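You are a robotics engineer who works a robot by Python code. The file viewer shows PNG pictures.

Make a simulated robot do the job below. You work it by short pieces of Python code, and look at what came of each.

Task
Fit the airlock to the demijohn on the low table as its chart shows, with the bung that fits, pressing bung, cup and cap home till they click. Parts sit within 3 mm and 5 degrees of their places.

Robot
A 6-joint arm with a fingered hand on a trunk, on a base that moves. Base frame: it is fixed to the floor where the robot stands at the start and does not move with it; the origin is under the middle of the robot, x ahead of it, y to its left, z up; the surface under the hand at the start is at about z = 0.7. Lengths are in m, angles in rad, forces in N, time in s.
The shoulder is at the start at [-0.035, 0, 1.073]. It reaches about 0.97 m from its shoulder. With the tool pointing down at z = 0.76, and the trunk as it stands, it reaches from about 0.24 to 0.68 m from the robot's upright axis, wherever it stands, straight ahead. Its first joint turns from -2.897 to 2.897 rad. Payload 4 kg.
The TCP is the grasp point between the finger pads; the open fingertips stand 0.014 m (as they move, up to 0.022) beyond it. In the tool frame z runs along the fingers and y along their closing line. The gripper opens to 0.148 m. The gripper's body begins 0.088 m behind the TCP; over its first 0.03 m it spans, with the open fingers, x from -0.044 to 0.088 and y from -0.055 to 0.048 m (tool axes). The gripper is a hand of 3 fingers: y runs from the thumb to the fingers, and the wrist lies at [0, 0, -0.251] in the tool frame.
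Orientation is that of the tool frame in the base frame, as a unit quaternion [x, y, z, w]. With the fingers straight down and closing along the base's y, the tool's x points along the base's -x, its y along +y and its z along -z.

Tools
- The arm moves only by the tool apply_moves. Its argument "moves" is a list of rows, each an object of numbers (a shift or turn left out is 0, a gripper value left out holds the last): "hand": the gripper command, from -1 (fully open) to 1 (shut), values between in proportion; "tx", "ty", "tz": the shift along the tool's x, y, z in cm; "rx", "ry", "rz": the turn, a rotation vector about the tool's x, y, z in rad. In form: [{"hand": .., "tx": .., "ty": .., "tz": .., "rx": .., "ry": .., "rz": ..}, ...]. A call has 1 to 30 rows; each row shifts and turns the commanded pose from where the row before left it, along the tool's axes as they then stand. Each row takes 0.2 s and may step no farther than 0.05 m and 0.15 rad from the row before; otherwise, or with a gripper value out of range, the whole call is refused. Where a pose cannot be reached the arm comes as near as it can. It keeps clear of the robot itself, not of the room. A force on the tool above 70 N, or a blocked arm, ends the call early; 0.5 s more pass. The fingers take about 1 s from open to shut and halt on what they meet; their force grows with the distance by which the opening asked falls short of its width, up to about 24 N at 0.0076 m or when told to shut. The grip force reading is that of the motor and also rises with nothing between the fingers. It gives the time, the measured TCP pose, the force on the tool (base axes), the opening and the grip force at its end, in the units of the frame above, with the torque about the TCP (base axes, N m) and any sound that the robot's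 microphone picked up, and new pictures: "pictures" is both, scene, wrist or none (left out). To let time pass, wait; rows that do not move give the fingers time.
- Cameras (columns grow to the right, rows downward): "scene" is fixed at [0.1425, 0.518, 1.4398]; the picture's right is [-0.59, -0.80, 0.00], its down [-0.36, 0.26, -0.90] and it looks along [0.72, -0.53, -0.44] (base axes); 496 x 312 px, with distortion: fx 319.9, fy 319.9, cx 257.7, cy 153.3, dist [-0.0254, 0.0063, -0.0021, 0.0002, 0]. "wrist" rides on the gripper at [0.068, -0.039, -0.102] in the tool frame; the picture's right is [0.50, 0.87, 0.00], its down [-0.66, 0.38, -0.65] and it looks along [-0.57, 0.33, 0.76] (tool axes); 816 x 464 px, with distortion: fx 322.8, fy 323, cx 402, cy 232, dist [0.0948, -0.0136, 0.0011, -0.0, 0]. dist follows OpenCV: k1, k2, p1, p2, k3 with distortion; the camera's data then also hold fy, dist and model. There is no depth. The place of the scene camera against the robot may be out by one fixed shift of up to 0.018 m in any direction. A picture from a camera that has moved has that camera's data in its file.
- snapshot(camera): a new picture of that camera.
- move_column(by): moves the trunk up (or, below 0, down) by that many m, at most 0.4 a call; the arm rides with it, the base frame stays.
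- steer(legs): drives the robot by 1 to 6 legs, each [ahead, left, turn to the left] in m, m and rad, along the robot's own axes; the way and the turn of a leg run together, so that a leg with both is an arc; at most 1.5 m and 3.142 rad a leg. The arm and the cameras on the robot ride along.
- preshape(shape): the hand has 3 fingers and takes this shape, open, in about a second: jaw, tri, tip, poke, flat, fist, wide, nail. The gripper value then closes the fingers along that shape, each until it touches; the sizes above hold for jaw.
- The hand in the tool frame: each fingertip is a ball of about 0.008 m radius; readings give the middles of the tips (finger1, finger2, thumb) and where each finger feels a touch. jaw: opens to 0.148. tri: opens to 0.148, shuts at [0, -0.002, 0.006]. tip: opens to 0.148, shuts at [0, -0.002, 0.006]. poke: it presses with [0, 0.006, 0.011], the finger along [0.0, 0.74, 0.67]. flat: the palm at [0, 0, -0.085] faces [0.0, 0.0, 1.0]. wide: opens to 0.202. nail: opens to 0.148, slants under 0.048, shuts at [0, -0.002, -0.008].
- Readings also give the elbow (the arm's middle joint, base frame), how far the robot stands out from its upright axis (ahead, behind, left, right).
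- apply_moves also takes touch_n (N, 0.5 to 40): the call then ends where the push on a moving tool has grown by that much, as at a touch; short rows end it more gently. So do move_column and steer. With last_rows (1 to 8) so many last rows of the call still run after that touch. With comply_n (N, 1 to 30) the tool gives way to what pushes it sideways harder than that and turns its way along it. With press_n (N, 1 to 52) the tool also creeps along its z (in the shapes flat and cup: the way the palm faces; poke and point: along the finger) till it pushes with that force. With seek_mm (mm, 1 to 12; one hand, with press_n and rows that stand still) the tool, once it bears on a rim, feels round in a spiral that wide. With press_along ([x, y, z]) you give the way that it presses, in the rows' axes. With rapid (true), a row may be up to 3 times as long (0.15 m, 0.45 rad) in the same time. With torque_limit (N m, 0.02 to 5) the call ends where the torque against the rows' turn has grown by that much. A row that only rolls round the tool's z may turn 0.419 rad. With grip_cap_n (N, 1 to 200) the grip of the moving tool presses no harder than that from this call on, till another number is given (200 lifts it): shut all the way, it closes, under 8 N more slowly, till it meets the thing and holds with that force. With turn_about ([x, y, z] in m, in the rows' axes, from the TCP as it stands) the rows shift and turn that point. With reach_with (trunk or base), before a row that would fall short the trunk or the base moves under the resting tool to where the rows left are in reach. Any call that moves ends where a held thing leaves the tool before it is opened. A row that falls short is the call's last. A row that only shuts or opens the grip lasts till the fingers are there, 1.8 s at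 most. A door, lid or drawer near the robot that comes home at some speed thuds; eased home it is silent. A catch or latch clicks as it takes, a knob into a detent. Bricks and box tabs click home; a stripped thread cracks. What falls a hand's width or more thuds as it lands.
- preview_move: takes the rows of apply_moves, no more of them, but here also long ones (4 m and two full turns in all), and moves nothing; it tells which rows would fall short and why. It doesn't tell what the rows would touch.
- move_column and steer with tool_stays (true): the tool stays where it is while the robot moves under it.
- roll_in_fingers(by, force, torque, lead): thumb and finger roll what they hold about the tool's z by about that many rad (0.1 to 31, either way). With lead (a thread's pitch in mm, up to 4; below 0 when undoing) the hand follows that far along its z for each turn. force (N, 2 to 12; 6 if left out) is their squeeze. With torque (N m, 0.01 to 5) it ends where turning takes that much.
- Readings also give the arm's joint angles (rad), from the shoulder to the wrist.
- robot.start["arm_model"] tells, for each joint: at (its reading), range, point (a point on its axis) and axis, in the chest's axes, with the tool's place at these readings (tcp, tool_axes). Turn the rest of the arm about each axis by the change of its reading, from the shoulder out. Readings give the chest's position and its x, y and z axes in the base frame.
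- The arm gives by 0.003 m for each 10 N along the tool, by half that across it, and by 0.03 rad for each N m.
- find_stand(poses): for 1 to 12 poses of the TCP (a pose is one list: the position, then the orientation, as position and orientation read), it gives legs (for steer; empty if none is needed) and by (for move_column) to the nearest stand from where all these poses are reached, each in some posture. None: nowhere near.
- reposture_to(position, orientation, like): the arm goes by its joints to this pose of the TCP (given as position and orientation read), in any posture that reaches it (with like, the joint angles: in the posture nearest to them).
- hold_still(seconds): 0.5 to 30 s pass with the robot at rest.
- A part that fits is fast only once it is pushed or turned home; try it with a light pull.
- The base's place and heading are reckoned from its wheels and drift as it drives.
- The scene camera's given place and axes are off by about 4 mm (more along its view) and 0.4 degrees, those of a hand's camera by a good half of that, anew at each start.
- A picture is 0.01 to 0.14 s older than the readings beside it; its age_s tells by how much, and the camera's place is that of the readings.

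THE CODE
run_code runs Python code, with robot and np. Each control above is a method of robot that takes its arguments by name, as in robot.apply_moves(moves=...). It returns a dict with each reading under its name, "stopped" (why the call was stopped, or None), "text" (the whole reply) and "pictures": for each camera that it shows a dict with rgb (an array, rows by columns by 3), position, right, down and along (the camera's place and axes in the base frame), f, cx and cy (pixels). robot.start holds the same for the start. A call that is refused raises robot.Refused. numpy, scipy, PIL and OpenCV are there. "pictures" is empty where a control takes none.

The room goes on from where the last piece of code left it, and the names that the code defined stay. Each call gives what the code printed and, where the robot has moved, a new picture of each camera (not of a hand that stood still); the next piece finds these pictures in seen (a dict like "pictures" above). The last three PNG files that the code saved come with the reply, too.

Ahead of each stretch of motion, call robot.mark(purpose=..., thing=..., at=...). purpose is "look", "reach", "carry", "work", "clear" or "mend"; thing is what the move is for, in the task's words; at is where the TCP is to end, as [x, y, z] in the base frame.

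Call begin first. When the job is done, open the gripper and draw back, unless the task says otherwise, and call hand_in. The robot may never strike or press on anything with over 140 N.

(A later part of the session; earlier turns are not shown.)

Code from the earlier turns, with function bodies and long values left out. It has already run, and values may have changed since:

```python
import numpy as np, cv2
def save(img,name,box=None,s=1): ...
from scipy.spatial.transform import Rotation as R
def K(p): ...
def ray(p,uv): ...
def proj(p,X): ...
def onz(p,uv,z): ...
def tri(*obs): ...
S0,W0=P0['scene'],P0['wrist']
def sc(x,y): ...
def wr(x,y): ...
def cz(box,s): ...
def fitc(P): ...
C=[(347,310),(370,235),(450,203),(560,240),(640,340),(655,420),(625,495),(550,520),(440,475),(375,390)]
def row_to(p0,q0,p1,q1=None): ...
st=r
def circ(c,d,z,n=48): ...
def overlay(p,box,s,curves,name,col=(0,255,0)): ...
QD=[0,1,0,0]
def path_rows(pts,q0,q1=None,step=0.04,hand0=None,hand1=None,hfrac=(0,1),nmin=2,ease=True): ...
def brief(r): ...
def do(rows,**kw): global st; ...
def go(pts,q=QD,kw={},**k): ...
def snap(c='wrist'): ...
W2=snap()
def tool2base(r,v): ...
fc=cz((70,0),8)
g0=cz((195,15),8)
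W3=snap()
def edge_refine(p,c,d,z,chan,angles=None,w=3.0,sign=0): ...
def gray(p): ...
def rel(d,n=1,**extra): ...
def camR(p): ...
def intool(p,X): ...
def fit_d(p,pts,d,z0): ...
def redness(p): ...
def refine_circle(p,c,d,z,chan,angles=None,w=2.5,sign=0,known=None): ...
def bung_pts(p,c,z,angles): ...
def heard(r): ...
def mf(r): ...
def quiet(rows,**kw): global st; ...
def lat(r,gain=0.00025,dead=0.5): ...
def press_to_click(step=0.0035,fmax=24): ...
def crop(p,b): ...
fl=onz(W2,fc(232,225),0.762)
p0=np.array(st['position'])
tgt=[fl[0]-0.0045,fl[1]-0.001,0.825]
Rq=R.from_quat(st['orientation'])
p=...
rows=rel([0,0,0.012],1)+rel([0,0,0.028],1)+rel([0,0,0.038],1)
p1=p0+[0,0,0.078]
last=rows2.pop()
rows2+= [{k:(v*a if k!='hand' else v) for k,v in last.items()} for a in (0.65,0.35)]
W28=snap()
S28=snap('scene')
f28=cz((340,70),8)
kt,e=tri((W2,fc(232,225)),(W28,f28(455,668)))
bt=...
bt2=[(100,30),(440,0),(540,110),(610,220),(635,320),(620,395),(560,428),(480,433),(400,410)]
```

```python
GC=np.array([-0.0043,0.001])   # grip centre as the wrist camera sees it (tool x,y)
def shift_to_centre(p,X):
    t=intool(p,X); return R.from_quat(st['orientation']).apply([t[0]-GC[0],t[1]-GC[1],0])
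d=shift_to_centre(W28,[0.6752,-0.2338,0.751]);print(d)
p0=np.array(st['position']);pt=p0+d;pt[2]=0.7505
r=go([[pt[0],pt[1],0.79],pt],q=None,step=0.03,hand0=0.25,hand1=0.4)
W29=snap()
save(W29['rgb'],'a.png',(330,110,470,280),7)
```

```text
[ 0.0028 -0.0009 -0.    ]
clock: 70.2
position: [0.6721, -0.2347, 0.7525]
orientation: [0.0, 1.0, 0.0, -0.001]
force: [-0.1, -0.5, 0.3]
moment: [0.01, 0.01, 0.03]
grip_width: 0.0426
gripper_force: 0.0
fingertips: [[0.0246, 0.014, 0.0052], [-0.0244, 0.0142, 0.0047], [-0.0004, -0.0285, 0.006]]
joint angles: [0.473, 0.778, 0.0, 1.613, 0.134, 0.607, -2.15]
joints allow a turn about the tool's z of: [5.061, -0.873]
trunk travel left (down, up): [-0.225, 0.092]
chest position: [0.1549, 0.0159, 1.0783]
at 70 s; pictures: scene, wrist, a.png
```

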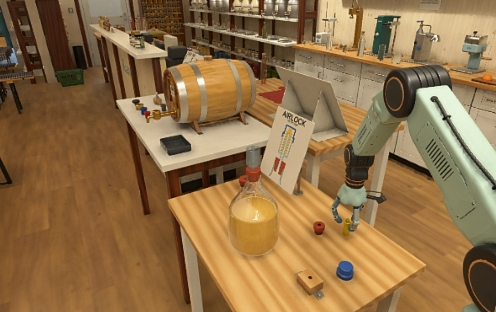

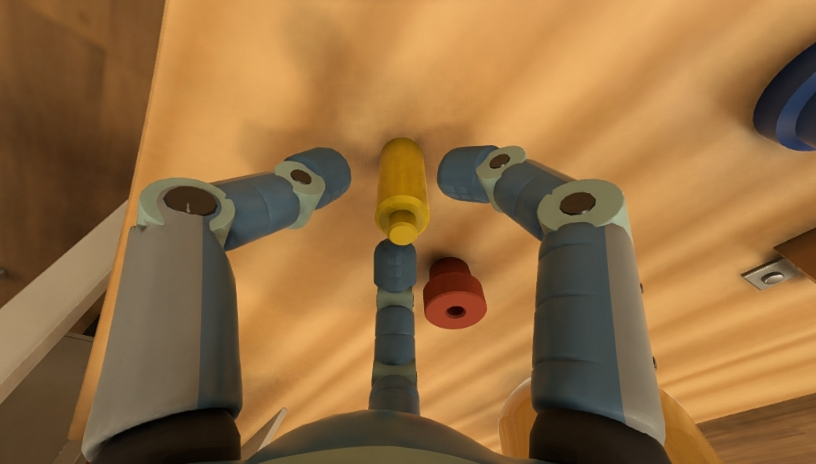

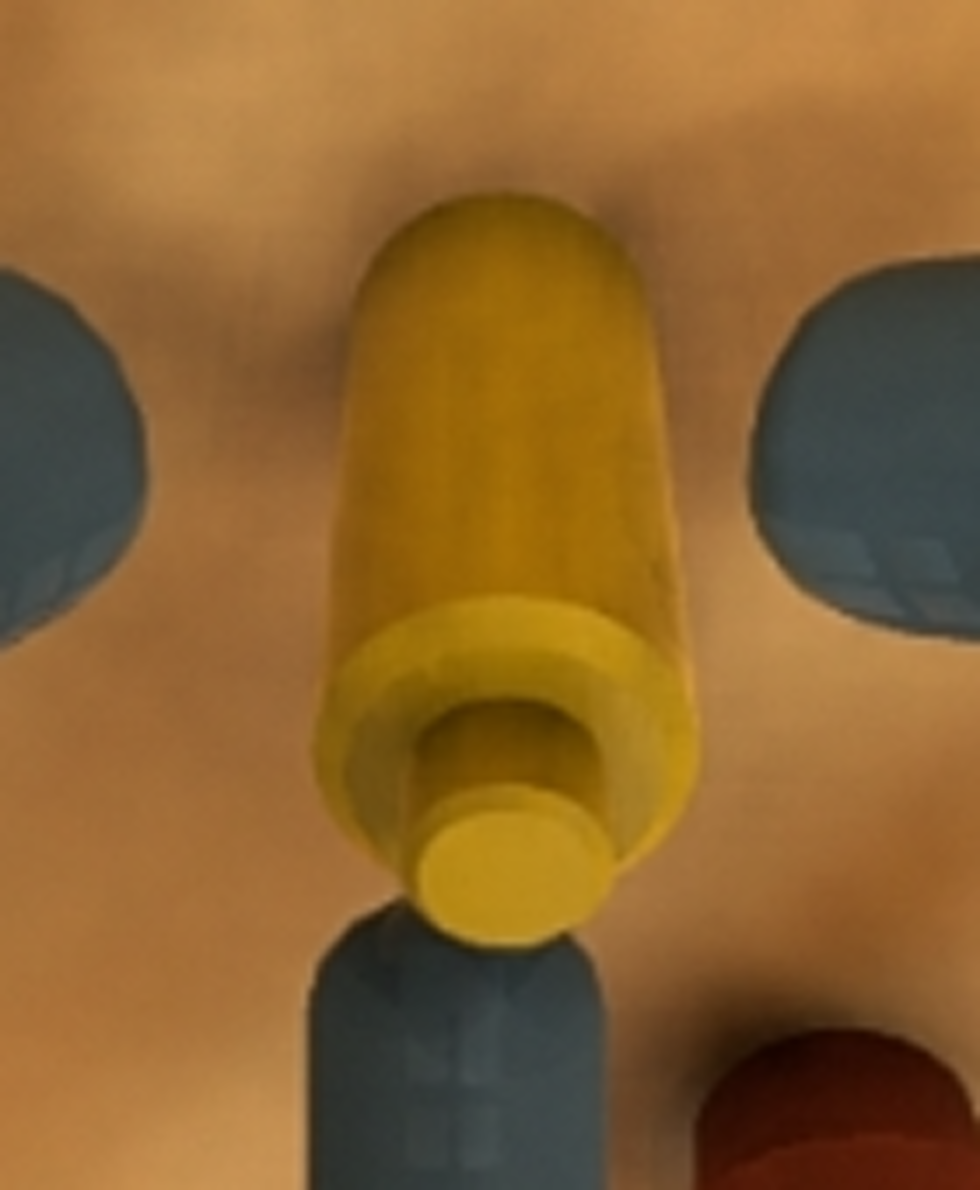

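```python
f29=cz((330,110),7)
b29=[(313,750),(335,675),(405,617),(505,595),(605,617),(678,678),(700,750),(675,822),(625,872),(390,870),(338,820)]
Xf=fit_d(W29,[f29(*q) for q in b29],.0228,.75);print(Xf,intool(W29,Xf))
print(tri((W28,f28(455,668)),(W29,f29(515,876))))
print('bot',fitc([onz(W29,f29(*q),Xf[2]-.052) for q in [(355,300),(380,250),(435,205),(500,191),(565,203),(620,243),(648,295)]])[:2])
GC=np.array([-0.0043,0.0003])
d=shift_to_centre(W29,Xf);print(d)
```

```text
[ 0.6755 -0.2329  0.7496] [-0.0036  0.0021  0.0028]
(array([ 0.6736, -0.2339,  0.7628]), [0.0003, 0.0003])
bot (array([ 0.6757, -0.2331]), np.float64(0.022835936347641406))
[-0.0007  0.0018  0.    ]
at 70 s; pictures: none, as the robot has not moved
```

```python
r=quiet(rel([-0.0008,0.0019,-0.0015],1,hand=0.5)+[dict(tz=0.0)]+[dict(hand=1.0)],grip_cap_n=12)
print(r.get('touch'),r['fingertips'],r['gripper_force'])
W30=snap()
save(W30['rgb'],'a.png',(330,110,470,280),7)
```

```text
72.2 [0.6713, -0.2334, 0.7501] F [-0.2  -0.03  0.06] M [-0.06, 0.01, -0.02] 0.0193  
[[0.0112, 0.0064, 0.0049], [-0.0094, 0.0072, 0.0051], [0.0, -0.0104, 0.0053]] [[0.0149, 0.0087, 0.005], [-0.0146, 0.0091, 0.0057], [-0.0001, -0.0147, 0.0056]] 12.1
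at 72 s; pictures: scene, wrist, a.png
```

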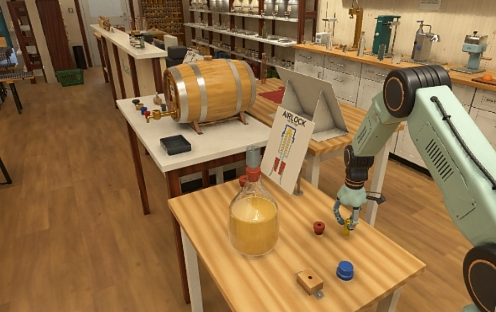

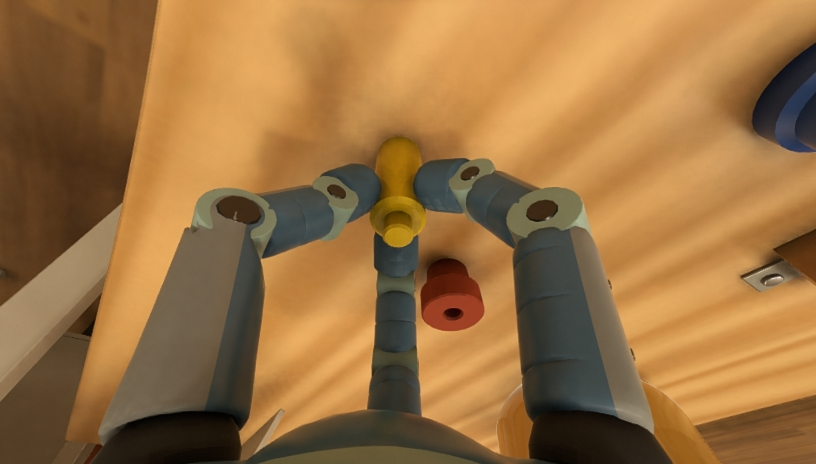

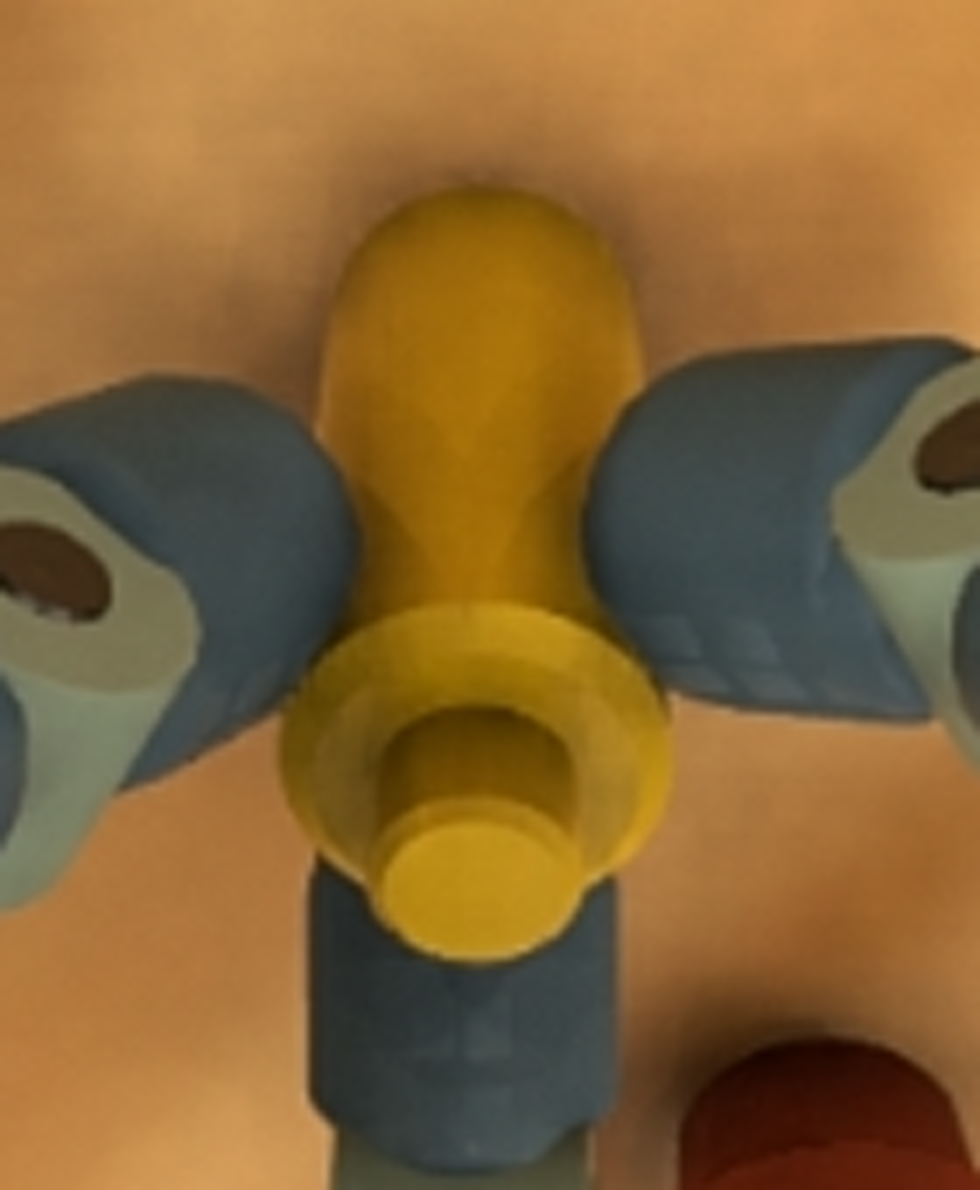

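```python
robot.mark(purpose="carry",thing="float",at=[0.8185,0.054,1.065])
p0=np.array(st['position'])
rows=path_rows([p0,[p0[0],p0[1],1.02],[0.70,-0.17,1.16],[0.79,0.01,1.165],[0.8185,0.0535,1.13]],st['orientation'],None,step=0.042)
pv=robot.preview_move(moves=rows);print(pv['text'])
if 'every row' in pv['text']:
    r=do(rows)
    W31=snap();S31=snap('scene')
    save(W31['rgb'],'a.png',(330,50,470,260),6)
    save(S31['rgb'],'b.png',(220,95,290,190),10)
```

```text
every row is in reach
fingertips at the last pose, as now bent (base frame): [[0.803, 0.063, 1.126], [0.832, 0.063, 1.126], [0.818, 0.039, 1.126]]
clock: 76.0
position: [0.8178, 0.0536, 1.1297]
orientation: [-0.001, 1.0, -0.002, 0.001]
force: [0.1, -0.1, -0.7]
moment: [-0.02, 0.04, 0.01]
grip_width: 0.0195
gripper_force: 11.6
fingertips: [[0.0149, 0.0087, 0.005], [-0.0147, 0.0077, 0.0047], [-0.0001, -0.0147, 0.0056]]
touch: [[0.0101, 0.0065, 0.0051], [-0.0101, 0.0059, 0.0046], [-0.0014, -0.0104, 0.0044]]
joint angles: [-0.066, 0.625, 0.0, 0.677, -0.014, 1.67, -1.506]
joints allow a turn about the tool's z of: [4.363, -1.396]
trunk travel left (down, up): [-0.225, 0.092]
chest position: [0.1549, 0.016, 1.0783]
at 76 s; pictures: scene, wrist, a.png, b.png
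```

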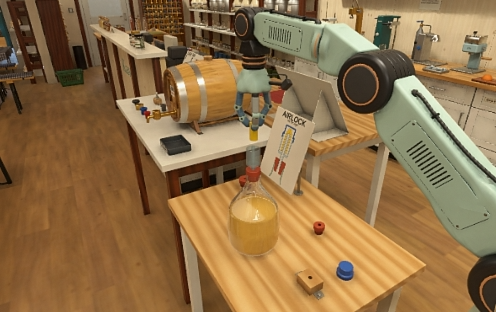

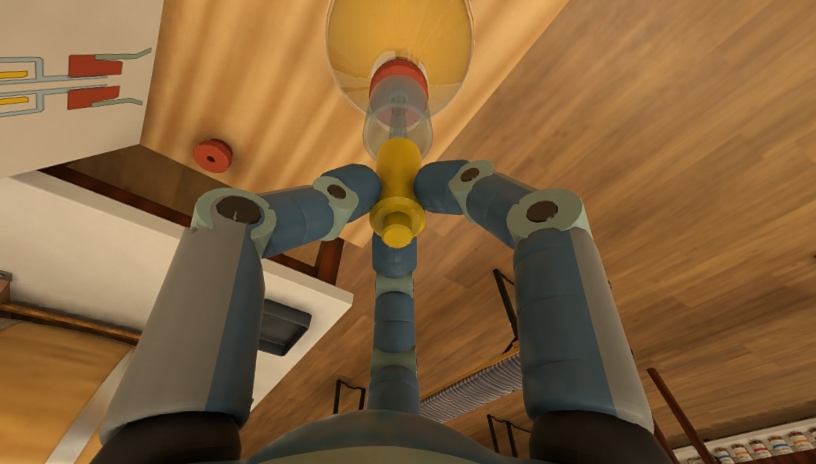

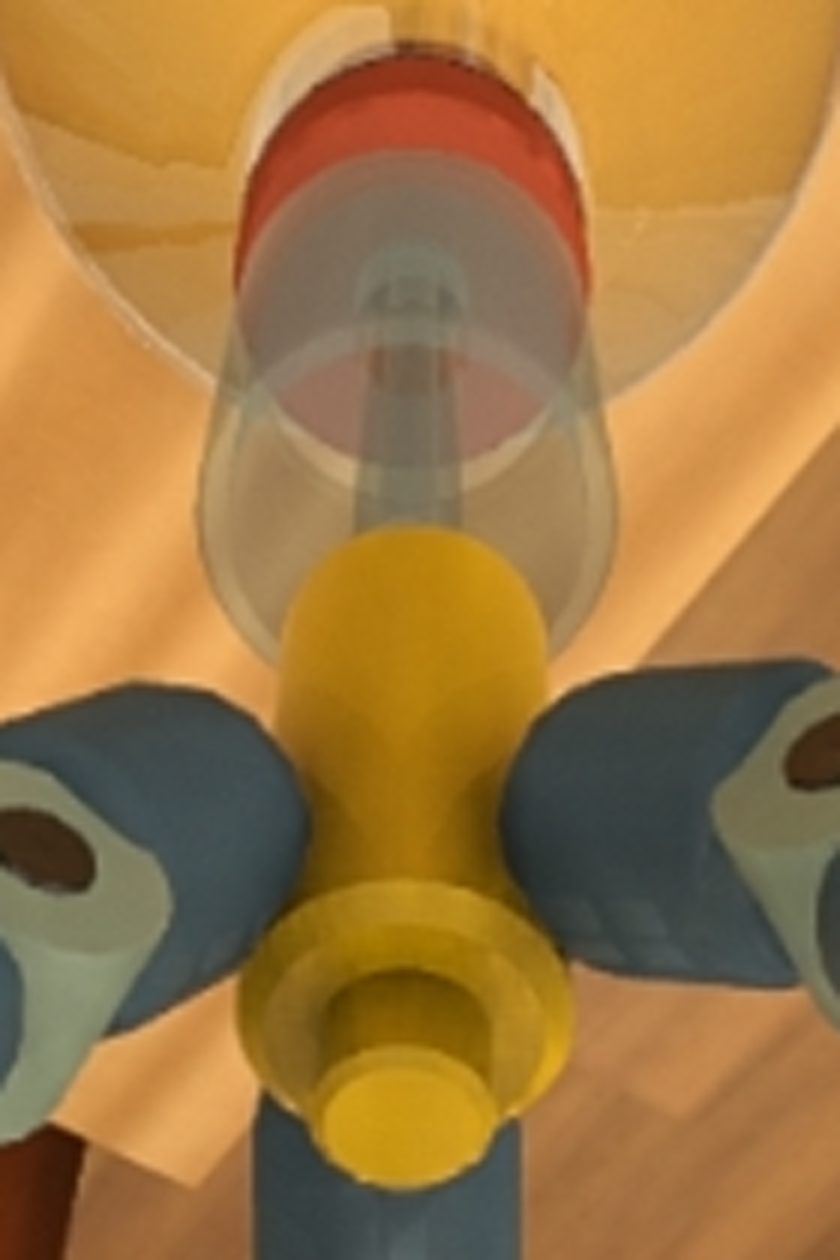

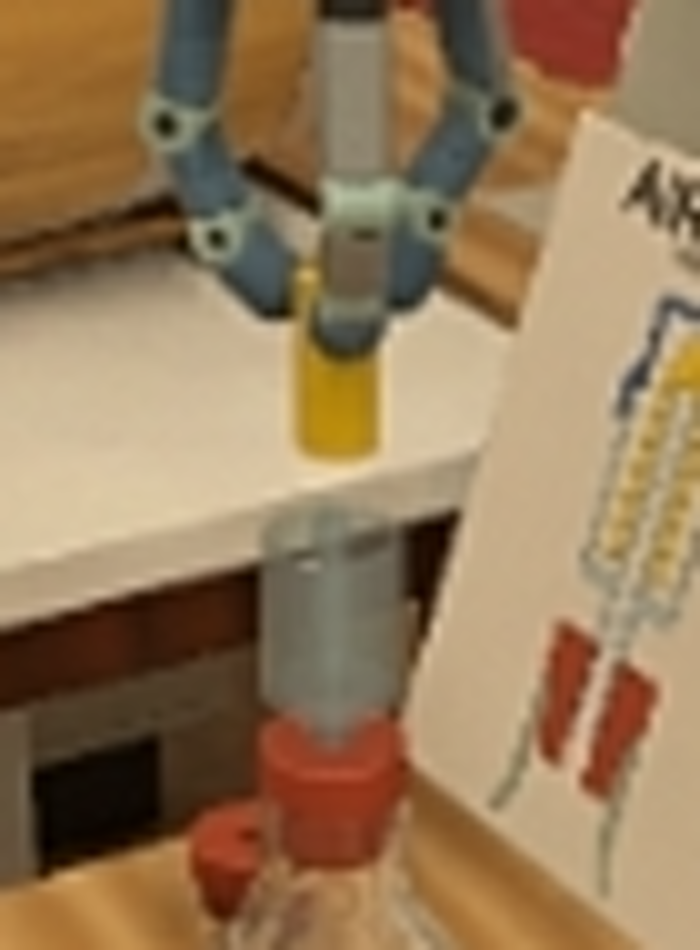

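```python
f31=cz((330,50),6)
c31=[(196,515),(218,425),(280,358),(345,327),(410,320),(480,330),(545,368),(598,428),(620,515),(605,590),(560,655),(265,660),(215,595)]
Xc=fit_d(W31,[f31(*q) for q in c31],.040,1.048);print('cup rim',Xc)
for z in (1.045,1.048,1.051): print(z,fitc([onz(W31,f31(*q),z) for q in c31])[:2])
b31=[(236,1012),(258,948),(320,898),(408,878),(495,898),(555,950),(576,1015),(555,1078),(510,1120),(305,1118),(258,1075)]
Xf=fit_d(W31,[f31(*q) for q in b31],.0228,1.13);print('float shoulder',Xf,intool(W31,Xf))
print('float bottom',fitc([onz(W31,f31(*q),Xf[2]-.052) for q in [(284,630),(303,578),(352,536),(412,523),(472,536),(520,575),(543,630)]])[:2])
print('bung',fitc([onz(W31,f31(*q),0.9655) for q in [(245,210),(275,130),(340,72),(412,52),(485,72),(548,130),(582,210)]])[:2])
gs=cz((220,95),10)
for n,q in [('cup',(333,540)),('float',(338,445))]:
    o,d=ray(S31,gs(*q)); t=((Xc[:2]-o[:2])@d[:2])/(d[:2]@d[:2]); print(n,o+t*d,(o+t*d-Xc)@S31['right'])
```

```text
cup rim [0.8204 0.0529 1.0546]
1.045 (array([0.8243, 0.055 ]), np.float64(0.04216925034011206))
1.048 (array([0.8231, 0.0543]), np.float64(0.04149056068865097))
1.051 (array([0.8218, 0.0537]), np.float64(0.04081187103726398))
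float shoulder [0.8199 0.0537 1.1294] [-0.0034 -0.0001 -0.0001]
float bottom (array([0.82  , 0.0535]), np.float64(0.02266962624139112))
bung (array([0.8227, 0.0537]), np.float64(0.0440540057004037))
cup [0.8118 0.0409 1.0472] 0.014813462846733889
float [0.8108 0.0396 1.0767] 0.01641536251280132
at 76 s; pictures: none, as the robot has not moved
```

```python
r=quiet(rel([0.0026,0.0005,-0.011],1)+rel([0,0,-0.008],1))
W32=snap();S32=snap('scene')
save(W32['rgb'],'a.png',(330,50,470,260),6)
save(S32['rgb'],'b.png',(230,110,280,185),14)
```

```text
76.9 [0.8202, 0.0551, 1.1127] F [-0.2  0.5 -0.6] M [0.0, 0.0, -0.03] 0.019
at 77 s; pictures: scene, wrist, a.png, b.png
```

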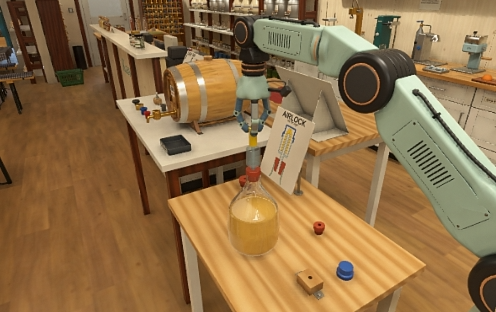

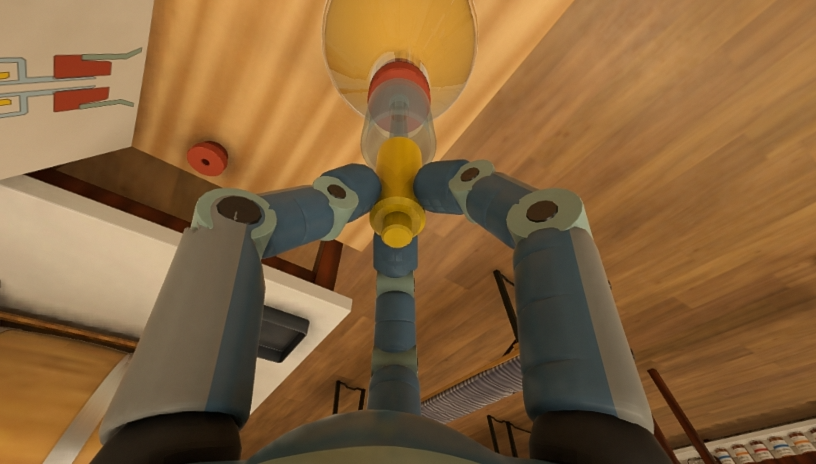

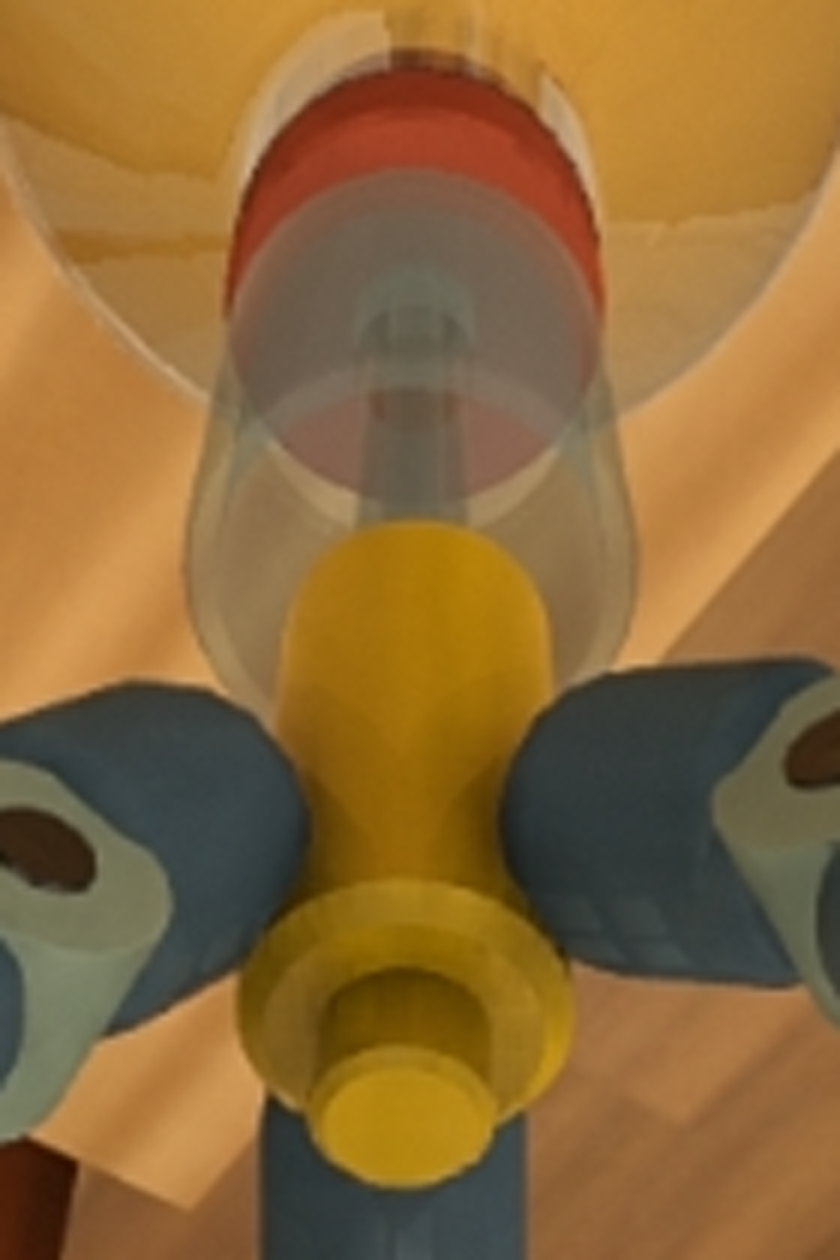

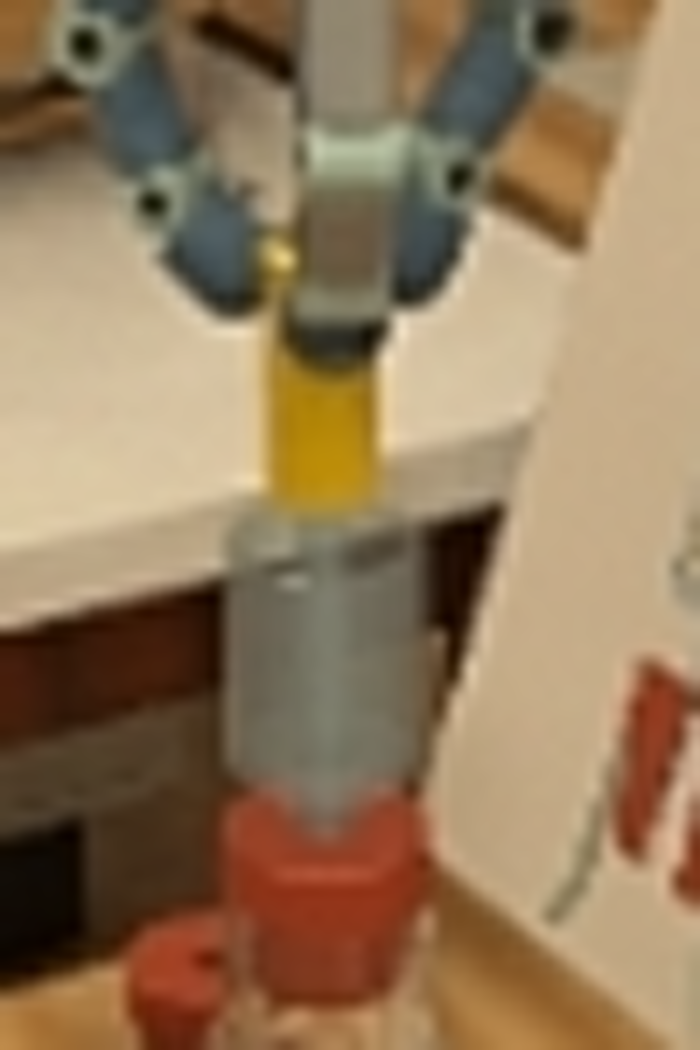

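```python
r=quiet(rel([-0.0002,-0.0006,-0.006],1)+rel([0,0,-0.037],6),touch_n=2.5)
W33=snap();S33=snap('scene')
save(W33['rgb'],'a.png',(330,70,470,280),6)
save(S33['rgb'],'b.png',(230,115,280,190),14)
```

```text
79.0 [0.8202, 0.0539, 1.0678] F [-0.7  0.4  0.4] M [0.02, 0.04, -0.02] 0.0184
at 79 s; pictures: scene, wrist, a.png, b.png
```

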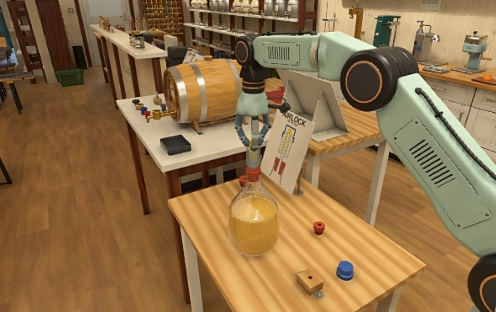

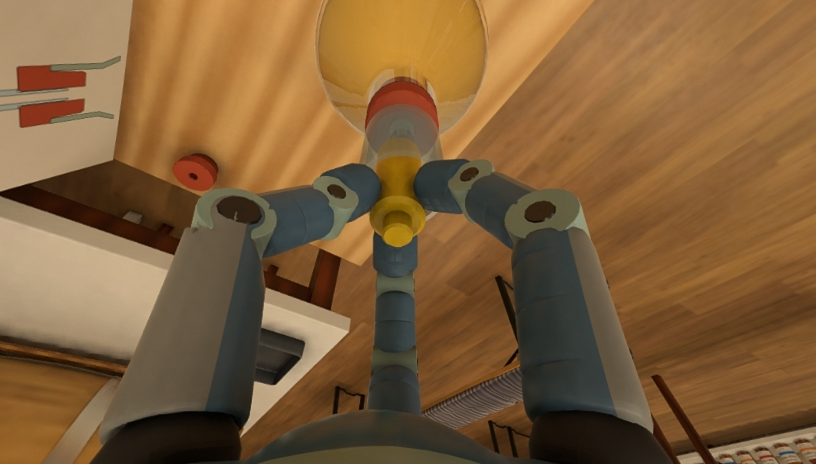

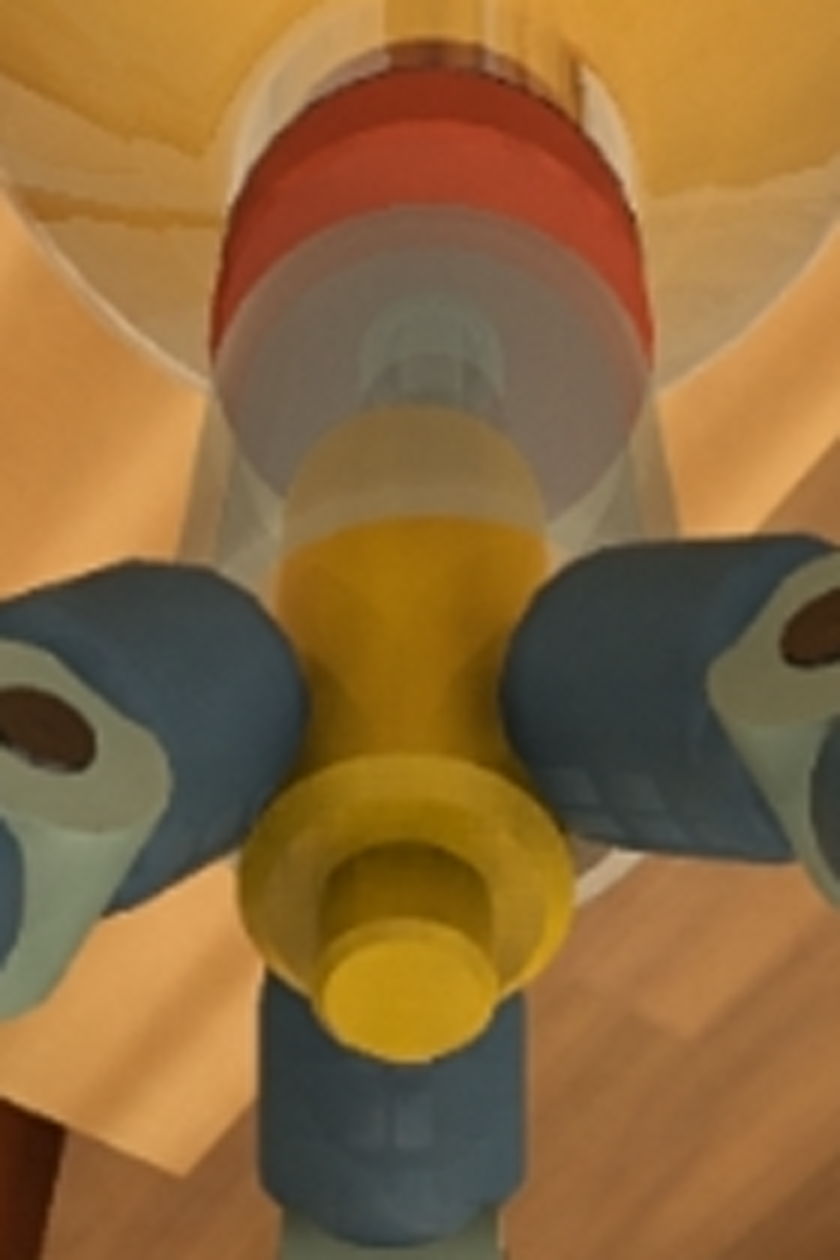

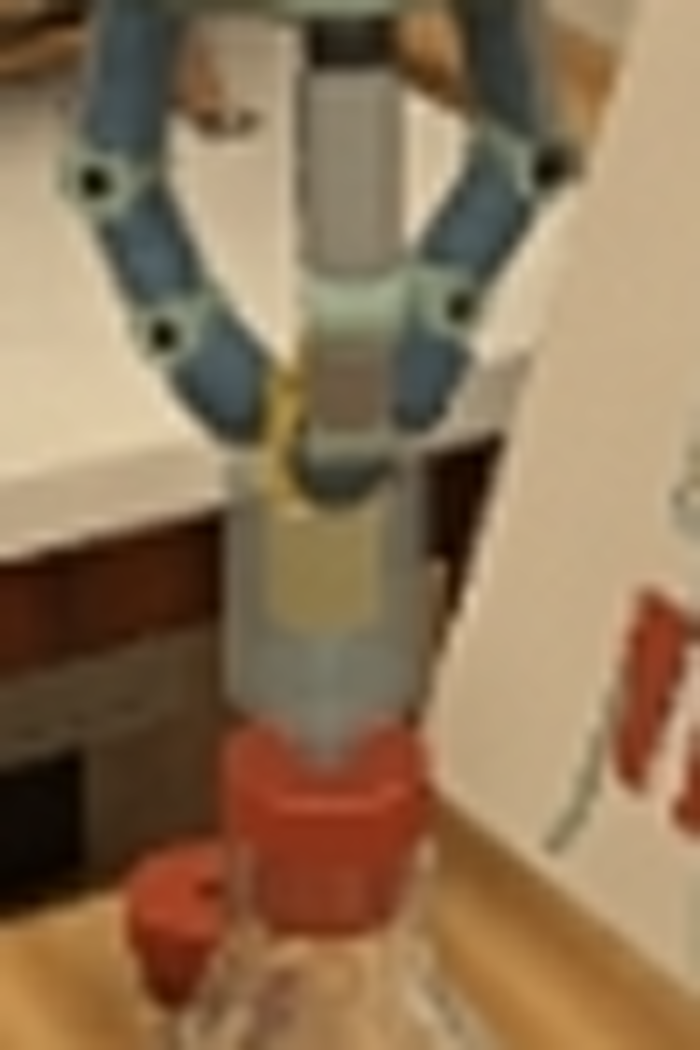

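```python
robot.mark(purpose="clear",thing="float",at=[0.82,0.054,1.10])
r=quiet([dict(hand=0.58)])
W34=snap()
# cap from the earlier views
fcap=cz((640,0),6)
ct_=[(375,535),(400,435),(490,315),(620,205),(760,150),(860,142),(940,180),(965,240),(900,395),(760,525),(600,612),(480,636),(405,610)]
cs_=[(68,460),(90,360),(170,220),(290,105),(420,30),(75,510)]
for z in (0.73,0.733,0.736): print(z,fitc([onz(W28,fcap(*q),z) for q in ct_])[:2],fitc([onz(W0,g0(*q),z) for q in C])[:2])
print(fitc([onz(W28,fcap(*q),0.70) for q in cs_])[:2])
save(W34['rgb'],'a.png',(330,70,470,280),6)
```

```text
80.2 [0.8203, 0.0538, 1.068] F [-0.17  0.24 -0.13] M [0.03, 0.03, -0.02] 0.0312  
0.73 (array([ 0.5565, -0.0898]), np.float64(0.038295806393886814)) (array([ 0.5557, -0.0917]), np.float64(0.04088960039485694))
0.733 (array([ 0.5572, -0.0926]), np.float64(0.03770814696073717)) (array([ 0.5544, -0.091 ]), np.float64(0.04060211785165947))
0.736 (array([ 0.5579, -0.0954]), np.float64(0.03712048752757237)) (array([ 0.5532, -0.0904]), np.float64(0.04031463530846178))
(array([ 0.5574, -0.0932]), np.float64(0.0498217491856862))
at 80 s; pictures: scene, wrist, a.png
```

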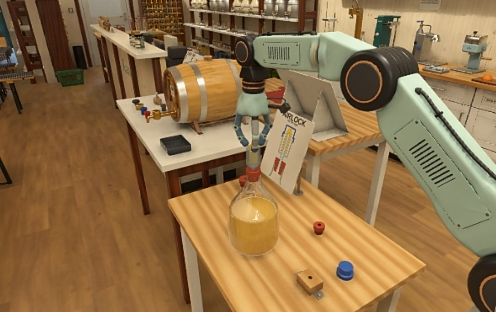

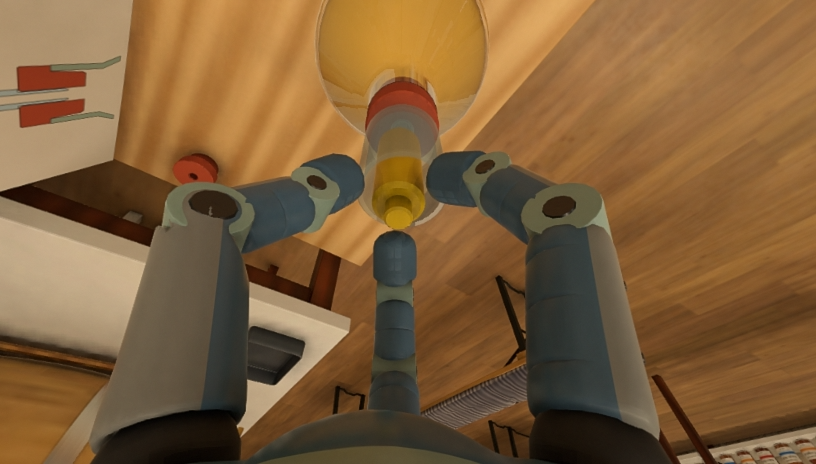

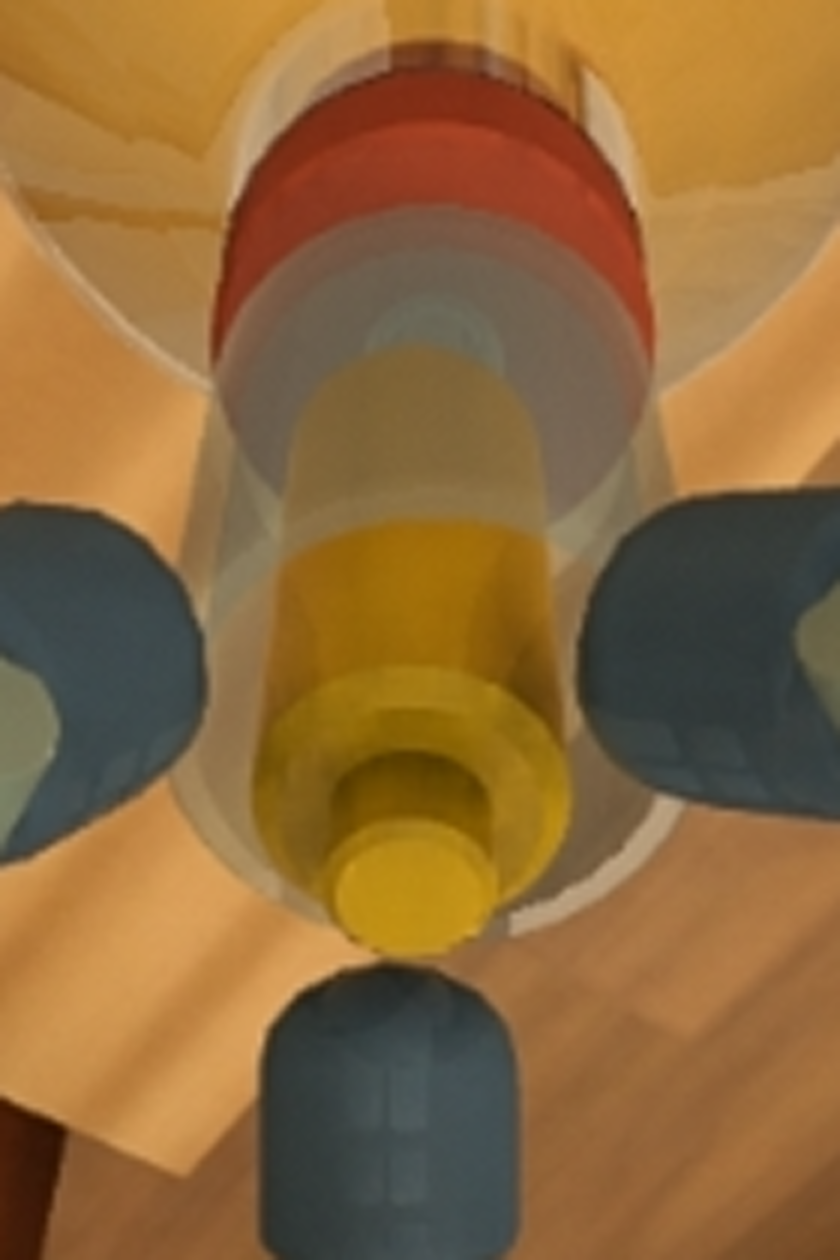

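```python
robot.mark(purpose="reach",thing="cap",at=[0.553,-0.093,0.732])
p0=np.array(st['position'])
rows=rel([0,0,0.01],1)+rel([0,0,0.02],1)
p1=p0+[0,0,0.03];tgt=[0.553,-0.093,0.80]
rows2=path_rows([p1,p1+[0,0,0.05],[0.66,-0.03,1.13],[tgt[0],tgt[1],0.98],tgt],st['orientation'],QD,step=0.04,hand0=0.58,hand1=0.05,hfrac=(0.15,0.7),ease=False)
last=rows2.pop()
rows2+= [{k:(v*a if k!='hand' else v) for k,v in last.items()} for a in (0.65,0.35)]
pv=robot.preview_move(moves=rows+rows2);print(pv['text'])
if 'every row' in pv['text']:
    r=do(rows+rows2,grip_cap_n=200)
    W35=snap();S35=snap('scene')
    save(W35['rgb'],'a.png',(335,75,460,200),8)
    save(S35['rgb'],'b.png',(230,125,280,190),14)
```

```text
every row is in reach
fingertips at the last pose, as now bent (base frame): [[0.532, -0.08, 0.795], [0.574, -0.081, 0.795], [0.553, -0.115, 0.794]]
clock: 83.8
position: [0.5535, -0.091, 0.803]
orientation: [-0.001, 1.0, -0.001, 0.001]
force: [1.0, 0.5, 0.6]
moment: [0.03, -0.01, 0.01]
grip_width: 0.0693
gripper_force: 0.0
fingertips: [[0.0368, 0.021, 0.0065], [-0.0371, 0.021, 0.0059], [0.0003, -0.043, 0.0064]]
joint angles: [0.283, 0.405, 0.0, 2.239, 0.141, 0.335, -1.984]
joints allow a turn about the tool's z of: [4.887, -1.047]
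trunk travel left (down, up): [-0.225, 0.092]
chest position: [0.1548, 0.0159, 1.0783]
at 84 s; pictures: scene, wrist, a.png, b.png
```

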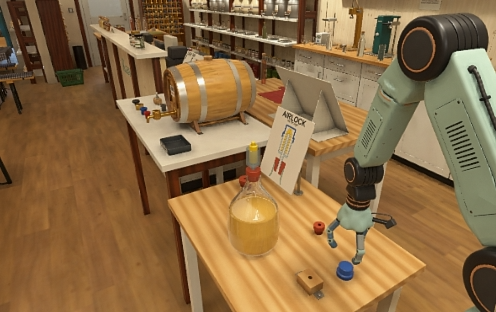

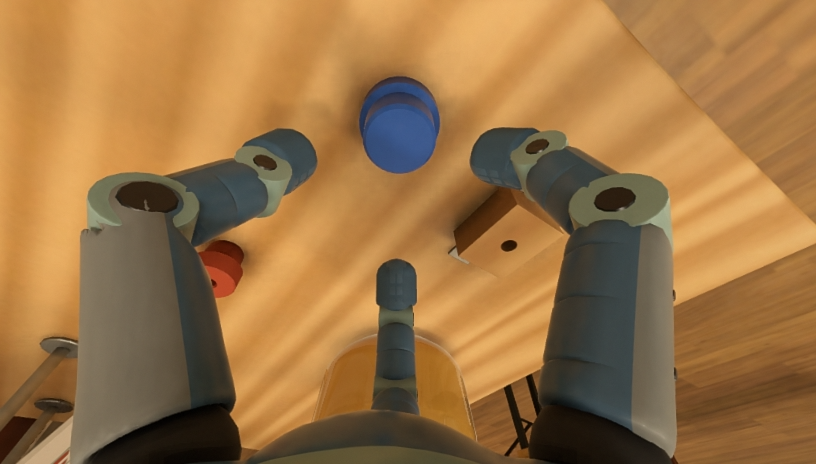

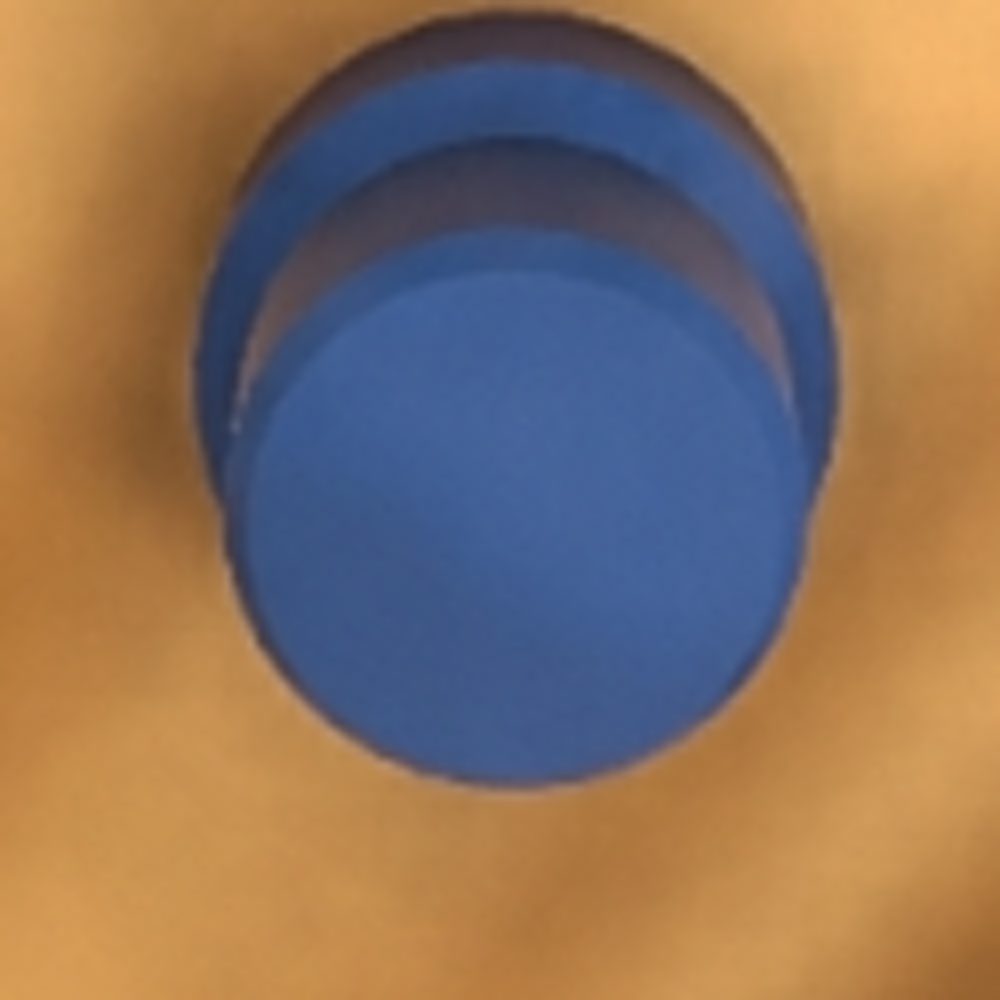

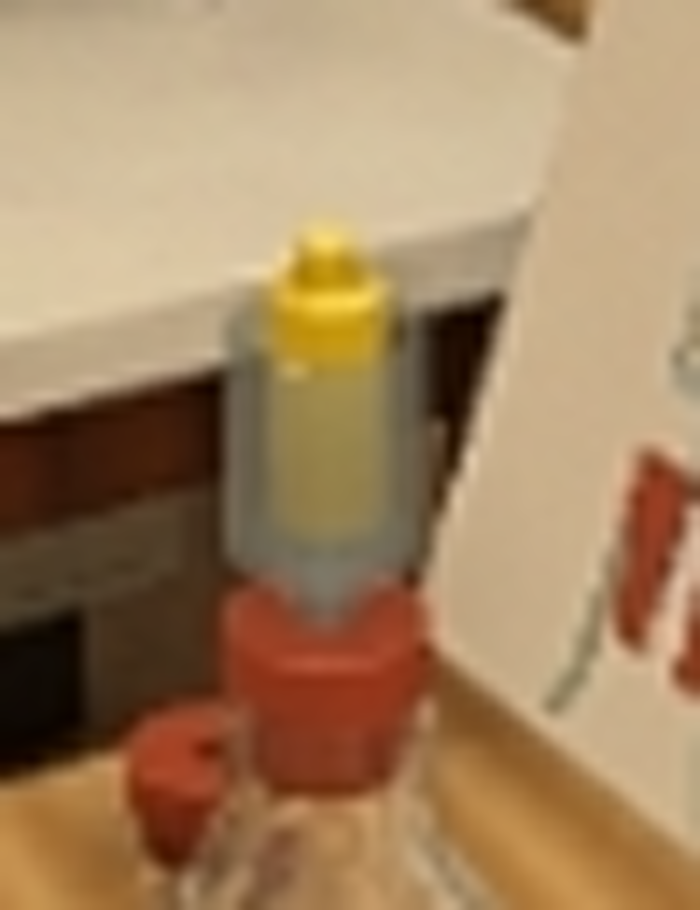

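```python
f35=cz((335,75),8)
ft35=[(243,530),(275,400),(375,302),(518,268),(660,305),(760,405),(792,530),(760,655),(660,748),(518,780),(375,748),(275,655)]
se35=[(222,490),(255,375),(365,265),(518,226),(670,268),(778,378),(811,490),(795,590),(235,580)]
sk35=[(192,385),(215,260),(290,145),(400,80),(515,59),(635,82),(742,150),(817,262),(841,385),(205,470),(828,470)]
sb35=[(245,185),(310,95),(410,28),(515,9),(625,30),(725,98),(790,190)]
for z in (0.729,0.732,0.735): print('topface',z,fitc([onz(W35,f35(*q),z) for q in ft35])[:2],fitc([onz(W28,fcap(*q),z) for q in ct_])[:2])
for z in (0.727,0.73,0.733): print('edge',z,fitc([onz(W35,f35(*q),z) for q in se35])[:2])
for z in (0.707,0.71,0.713): print('skirt top',z,fitc([onz(W35,f35(*q),z) for q in sk35])[:2])
for z in (0.697,0.70,0.703): print('skirt bot',z,fitc([onz(W35,f35(*q),z) for q in sb35])[:2])
for z in (0.712,0.715,0.718): print('neck',z,fitc([onz(W35,f35(*q),z) for q in [(262,315),(310,228),(400,160),(517,137),(635,162),(725,232),(772,318)]])[:2])
```

```text
topface 0.729 (array([ 0.5595, -0.0896]), np.float64(0.03944140440822382)) (array([ 0.5563, -0.0888]), np.float64(0.038491692871602645))
topface 0.732 (array([ 0.5582, -0.0903]), np.float64(0.0387675763147062)) (array([ 0.557 , -0.0917]), np.float64(0.03790403343843985))
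topface 0.735 (array([ 0.557, -0.091]), np.float64(0.03809374822118856)) (array([ 0.5576, -0.0945]), np.float64(0.037316374005294466))
edge 0.727 (array([ 0.5592, -0.0899]), np.float64(0.04247425323375))
edge 0.73 (array([ 0.558 , -0.0905]), np.float64(0.04175678273992755))
edge 0.733 (array([ 0.5567, -0.0912]), np.float64(0.04103931224611666))
skirt top 0.707 (array([ 0.559 , -0.0902]), np.float64(0.050505798982852346))
skirt top 0.71 (array([ 0.5579, -0.0908]), np.float64(0.049739010536754))
skirt top 0.713 (array([ 0.5568, -0.0914]), np.float64(0.048972222090635696))
skirt bot 0.697 (array([ 0.5575, -0.091 ]), np.float64(0.047783095147932365))
skirt bot 0.7 (array([ 0.5565, -0.0916]), np.float64(0.047092587992609854))
skirt bot 0.703 (array([ 0.5554, -0.0922]), np.float64(0.0464020808372901))
neck 0.712 (array([ 0.5579, -0.0907]), np.float64(0.04106324672887279))
neck 0.715 (array([ 0.5568, -0.0913]), np.float64(0.040423632293865995))
neck 0.718 (array([ 0.5557, -0.0919]), np.float64(0.03978401785881777))
at 84 s; pictures: none, as the robot has not moved
```

```python
GC=np.array([-0.004,0.0005])
d=shift_to_centre(W35,[0.558,-0.0905,0.73]);print(d)
p0=np.array(st['position']);pt=p0+d;pt[2]=p0[2]-(intool(W35,[0.558,-0.0905,0.732])[2]+0.002);print(pt)
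r=go([[pt[0],pt[1],0.77],pt],q=None,step=0.03,hand0=0.05,hand1=0.15)
W36=snap()
save(W36['rgb'],'a.png',(325,125,475,280),7)
```

```text
[-0.0003 -0.0002 -0.    ]
[ 0.5532 -0.0912  0.7302]
clock: 85.0
position: [0.5521, -0.0919, 0.7279]
orientation: [-0.002, 1.0, -0.001, 0.001]
force: [0.7, 0.0, -0.3]
moment: [-0.01, 0.0, -0.01]
grip_width: 0.0619
gripper_force: 0.0
fingertips: [[0.034, 0.0201, 0.0065], [-0.0339, 0.0205, 0.0058], [0.0005, -0.0399, 0.006]]
joint angles: [0.279, 0.611, 0.0, 2.204, 0.278, 0.166, -2.121]
joints allow a turn about the tool's z of: [5.236, -0.873]
trunk travel left (down, up): [-0.225, 0.092]
chest position: [0.1549, 0.0159, 1.0783]
at 85 s; pictures: scene, wrist, a.png
```

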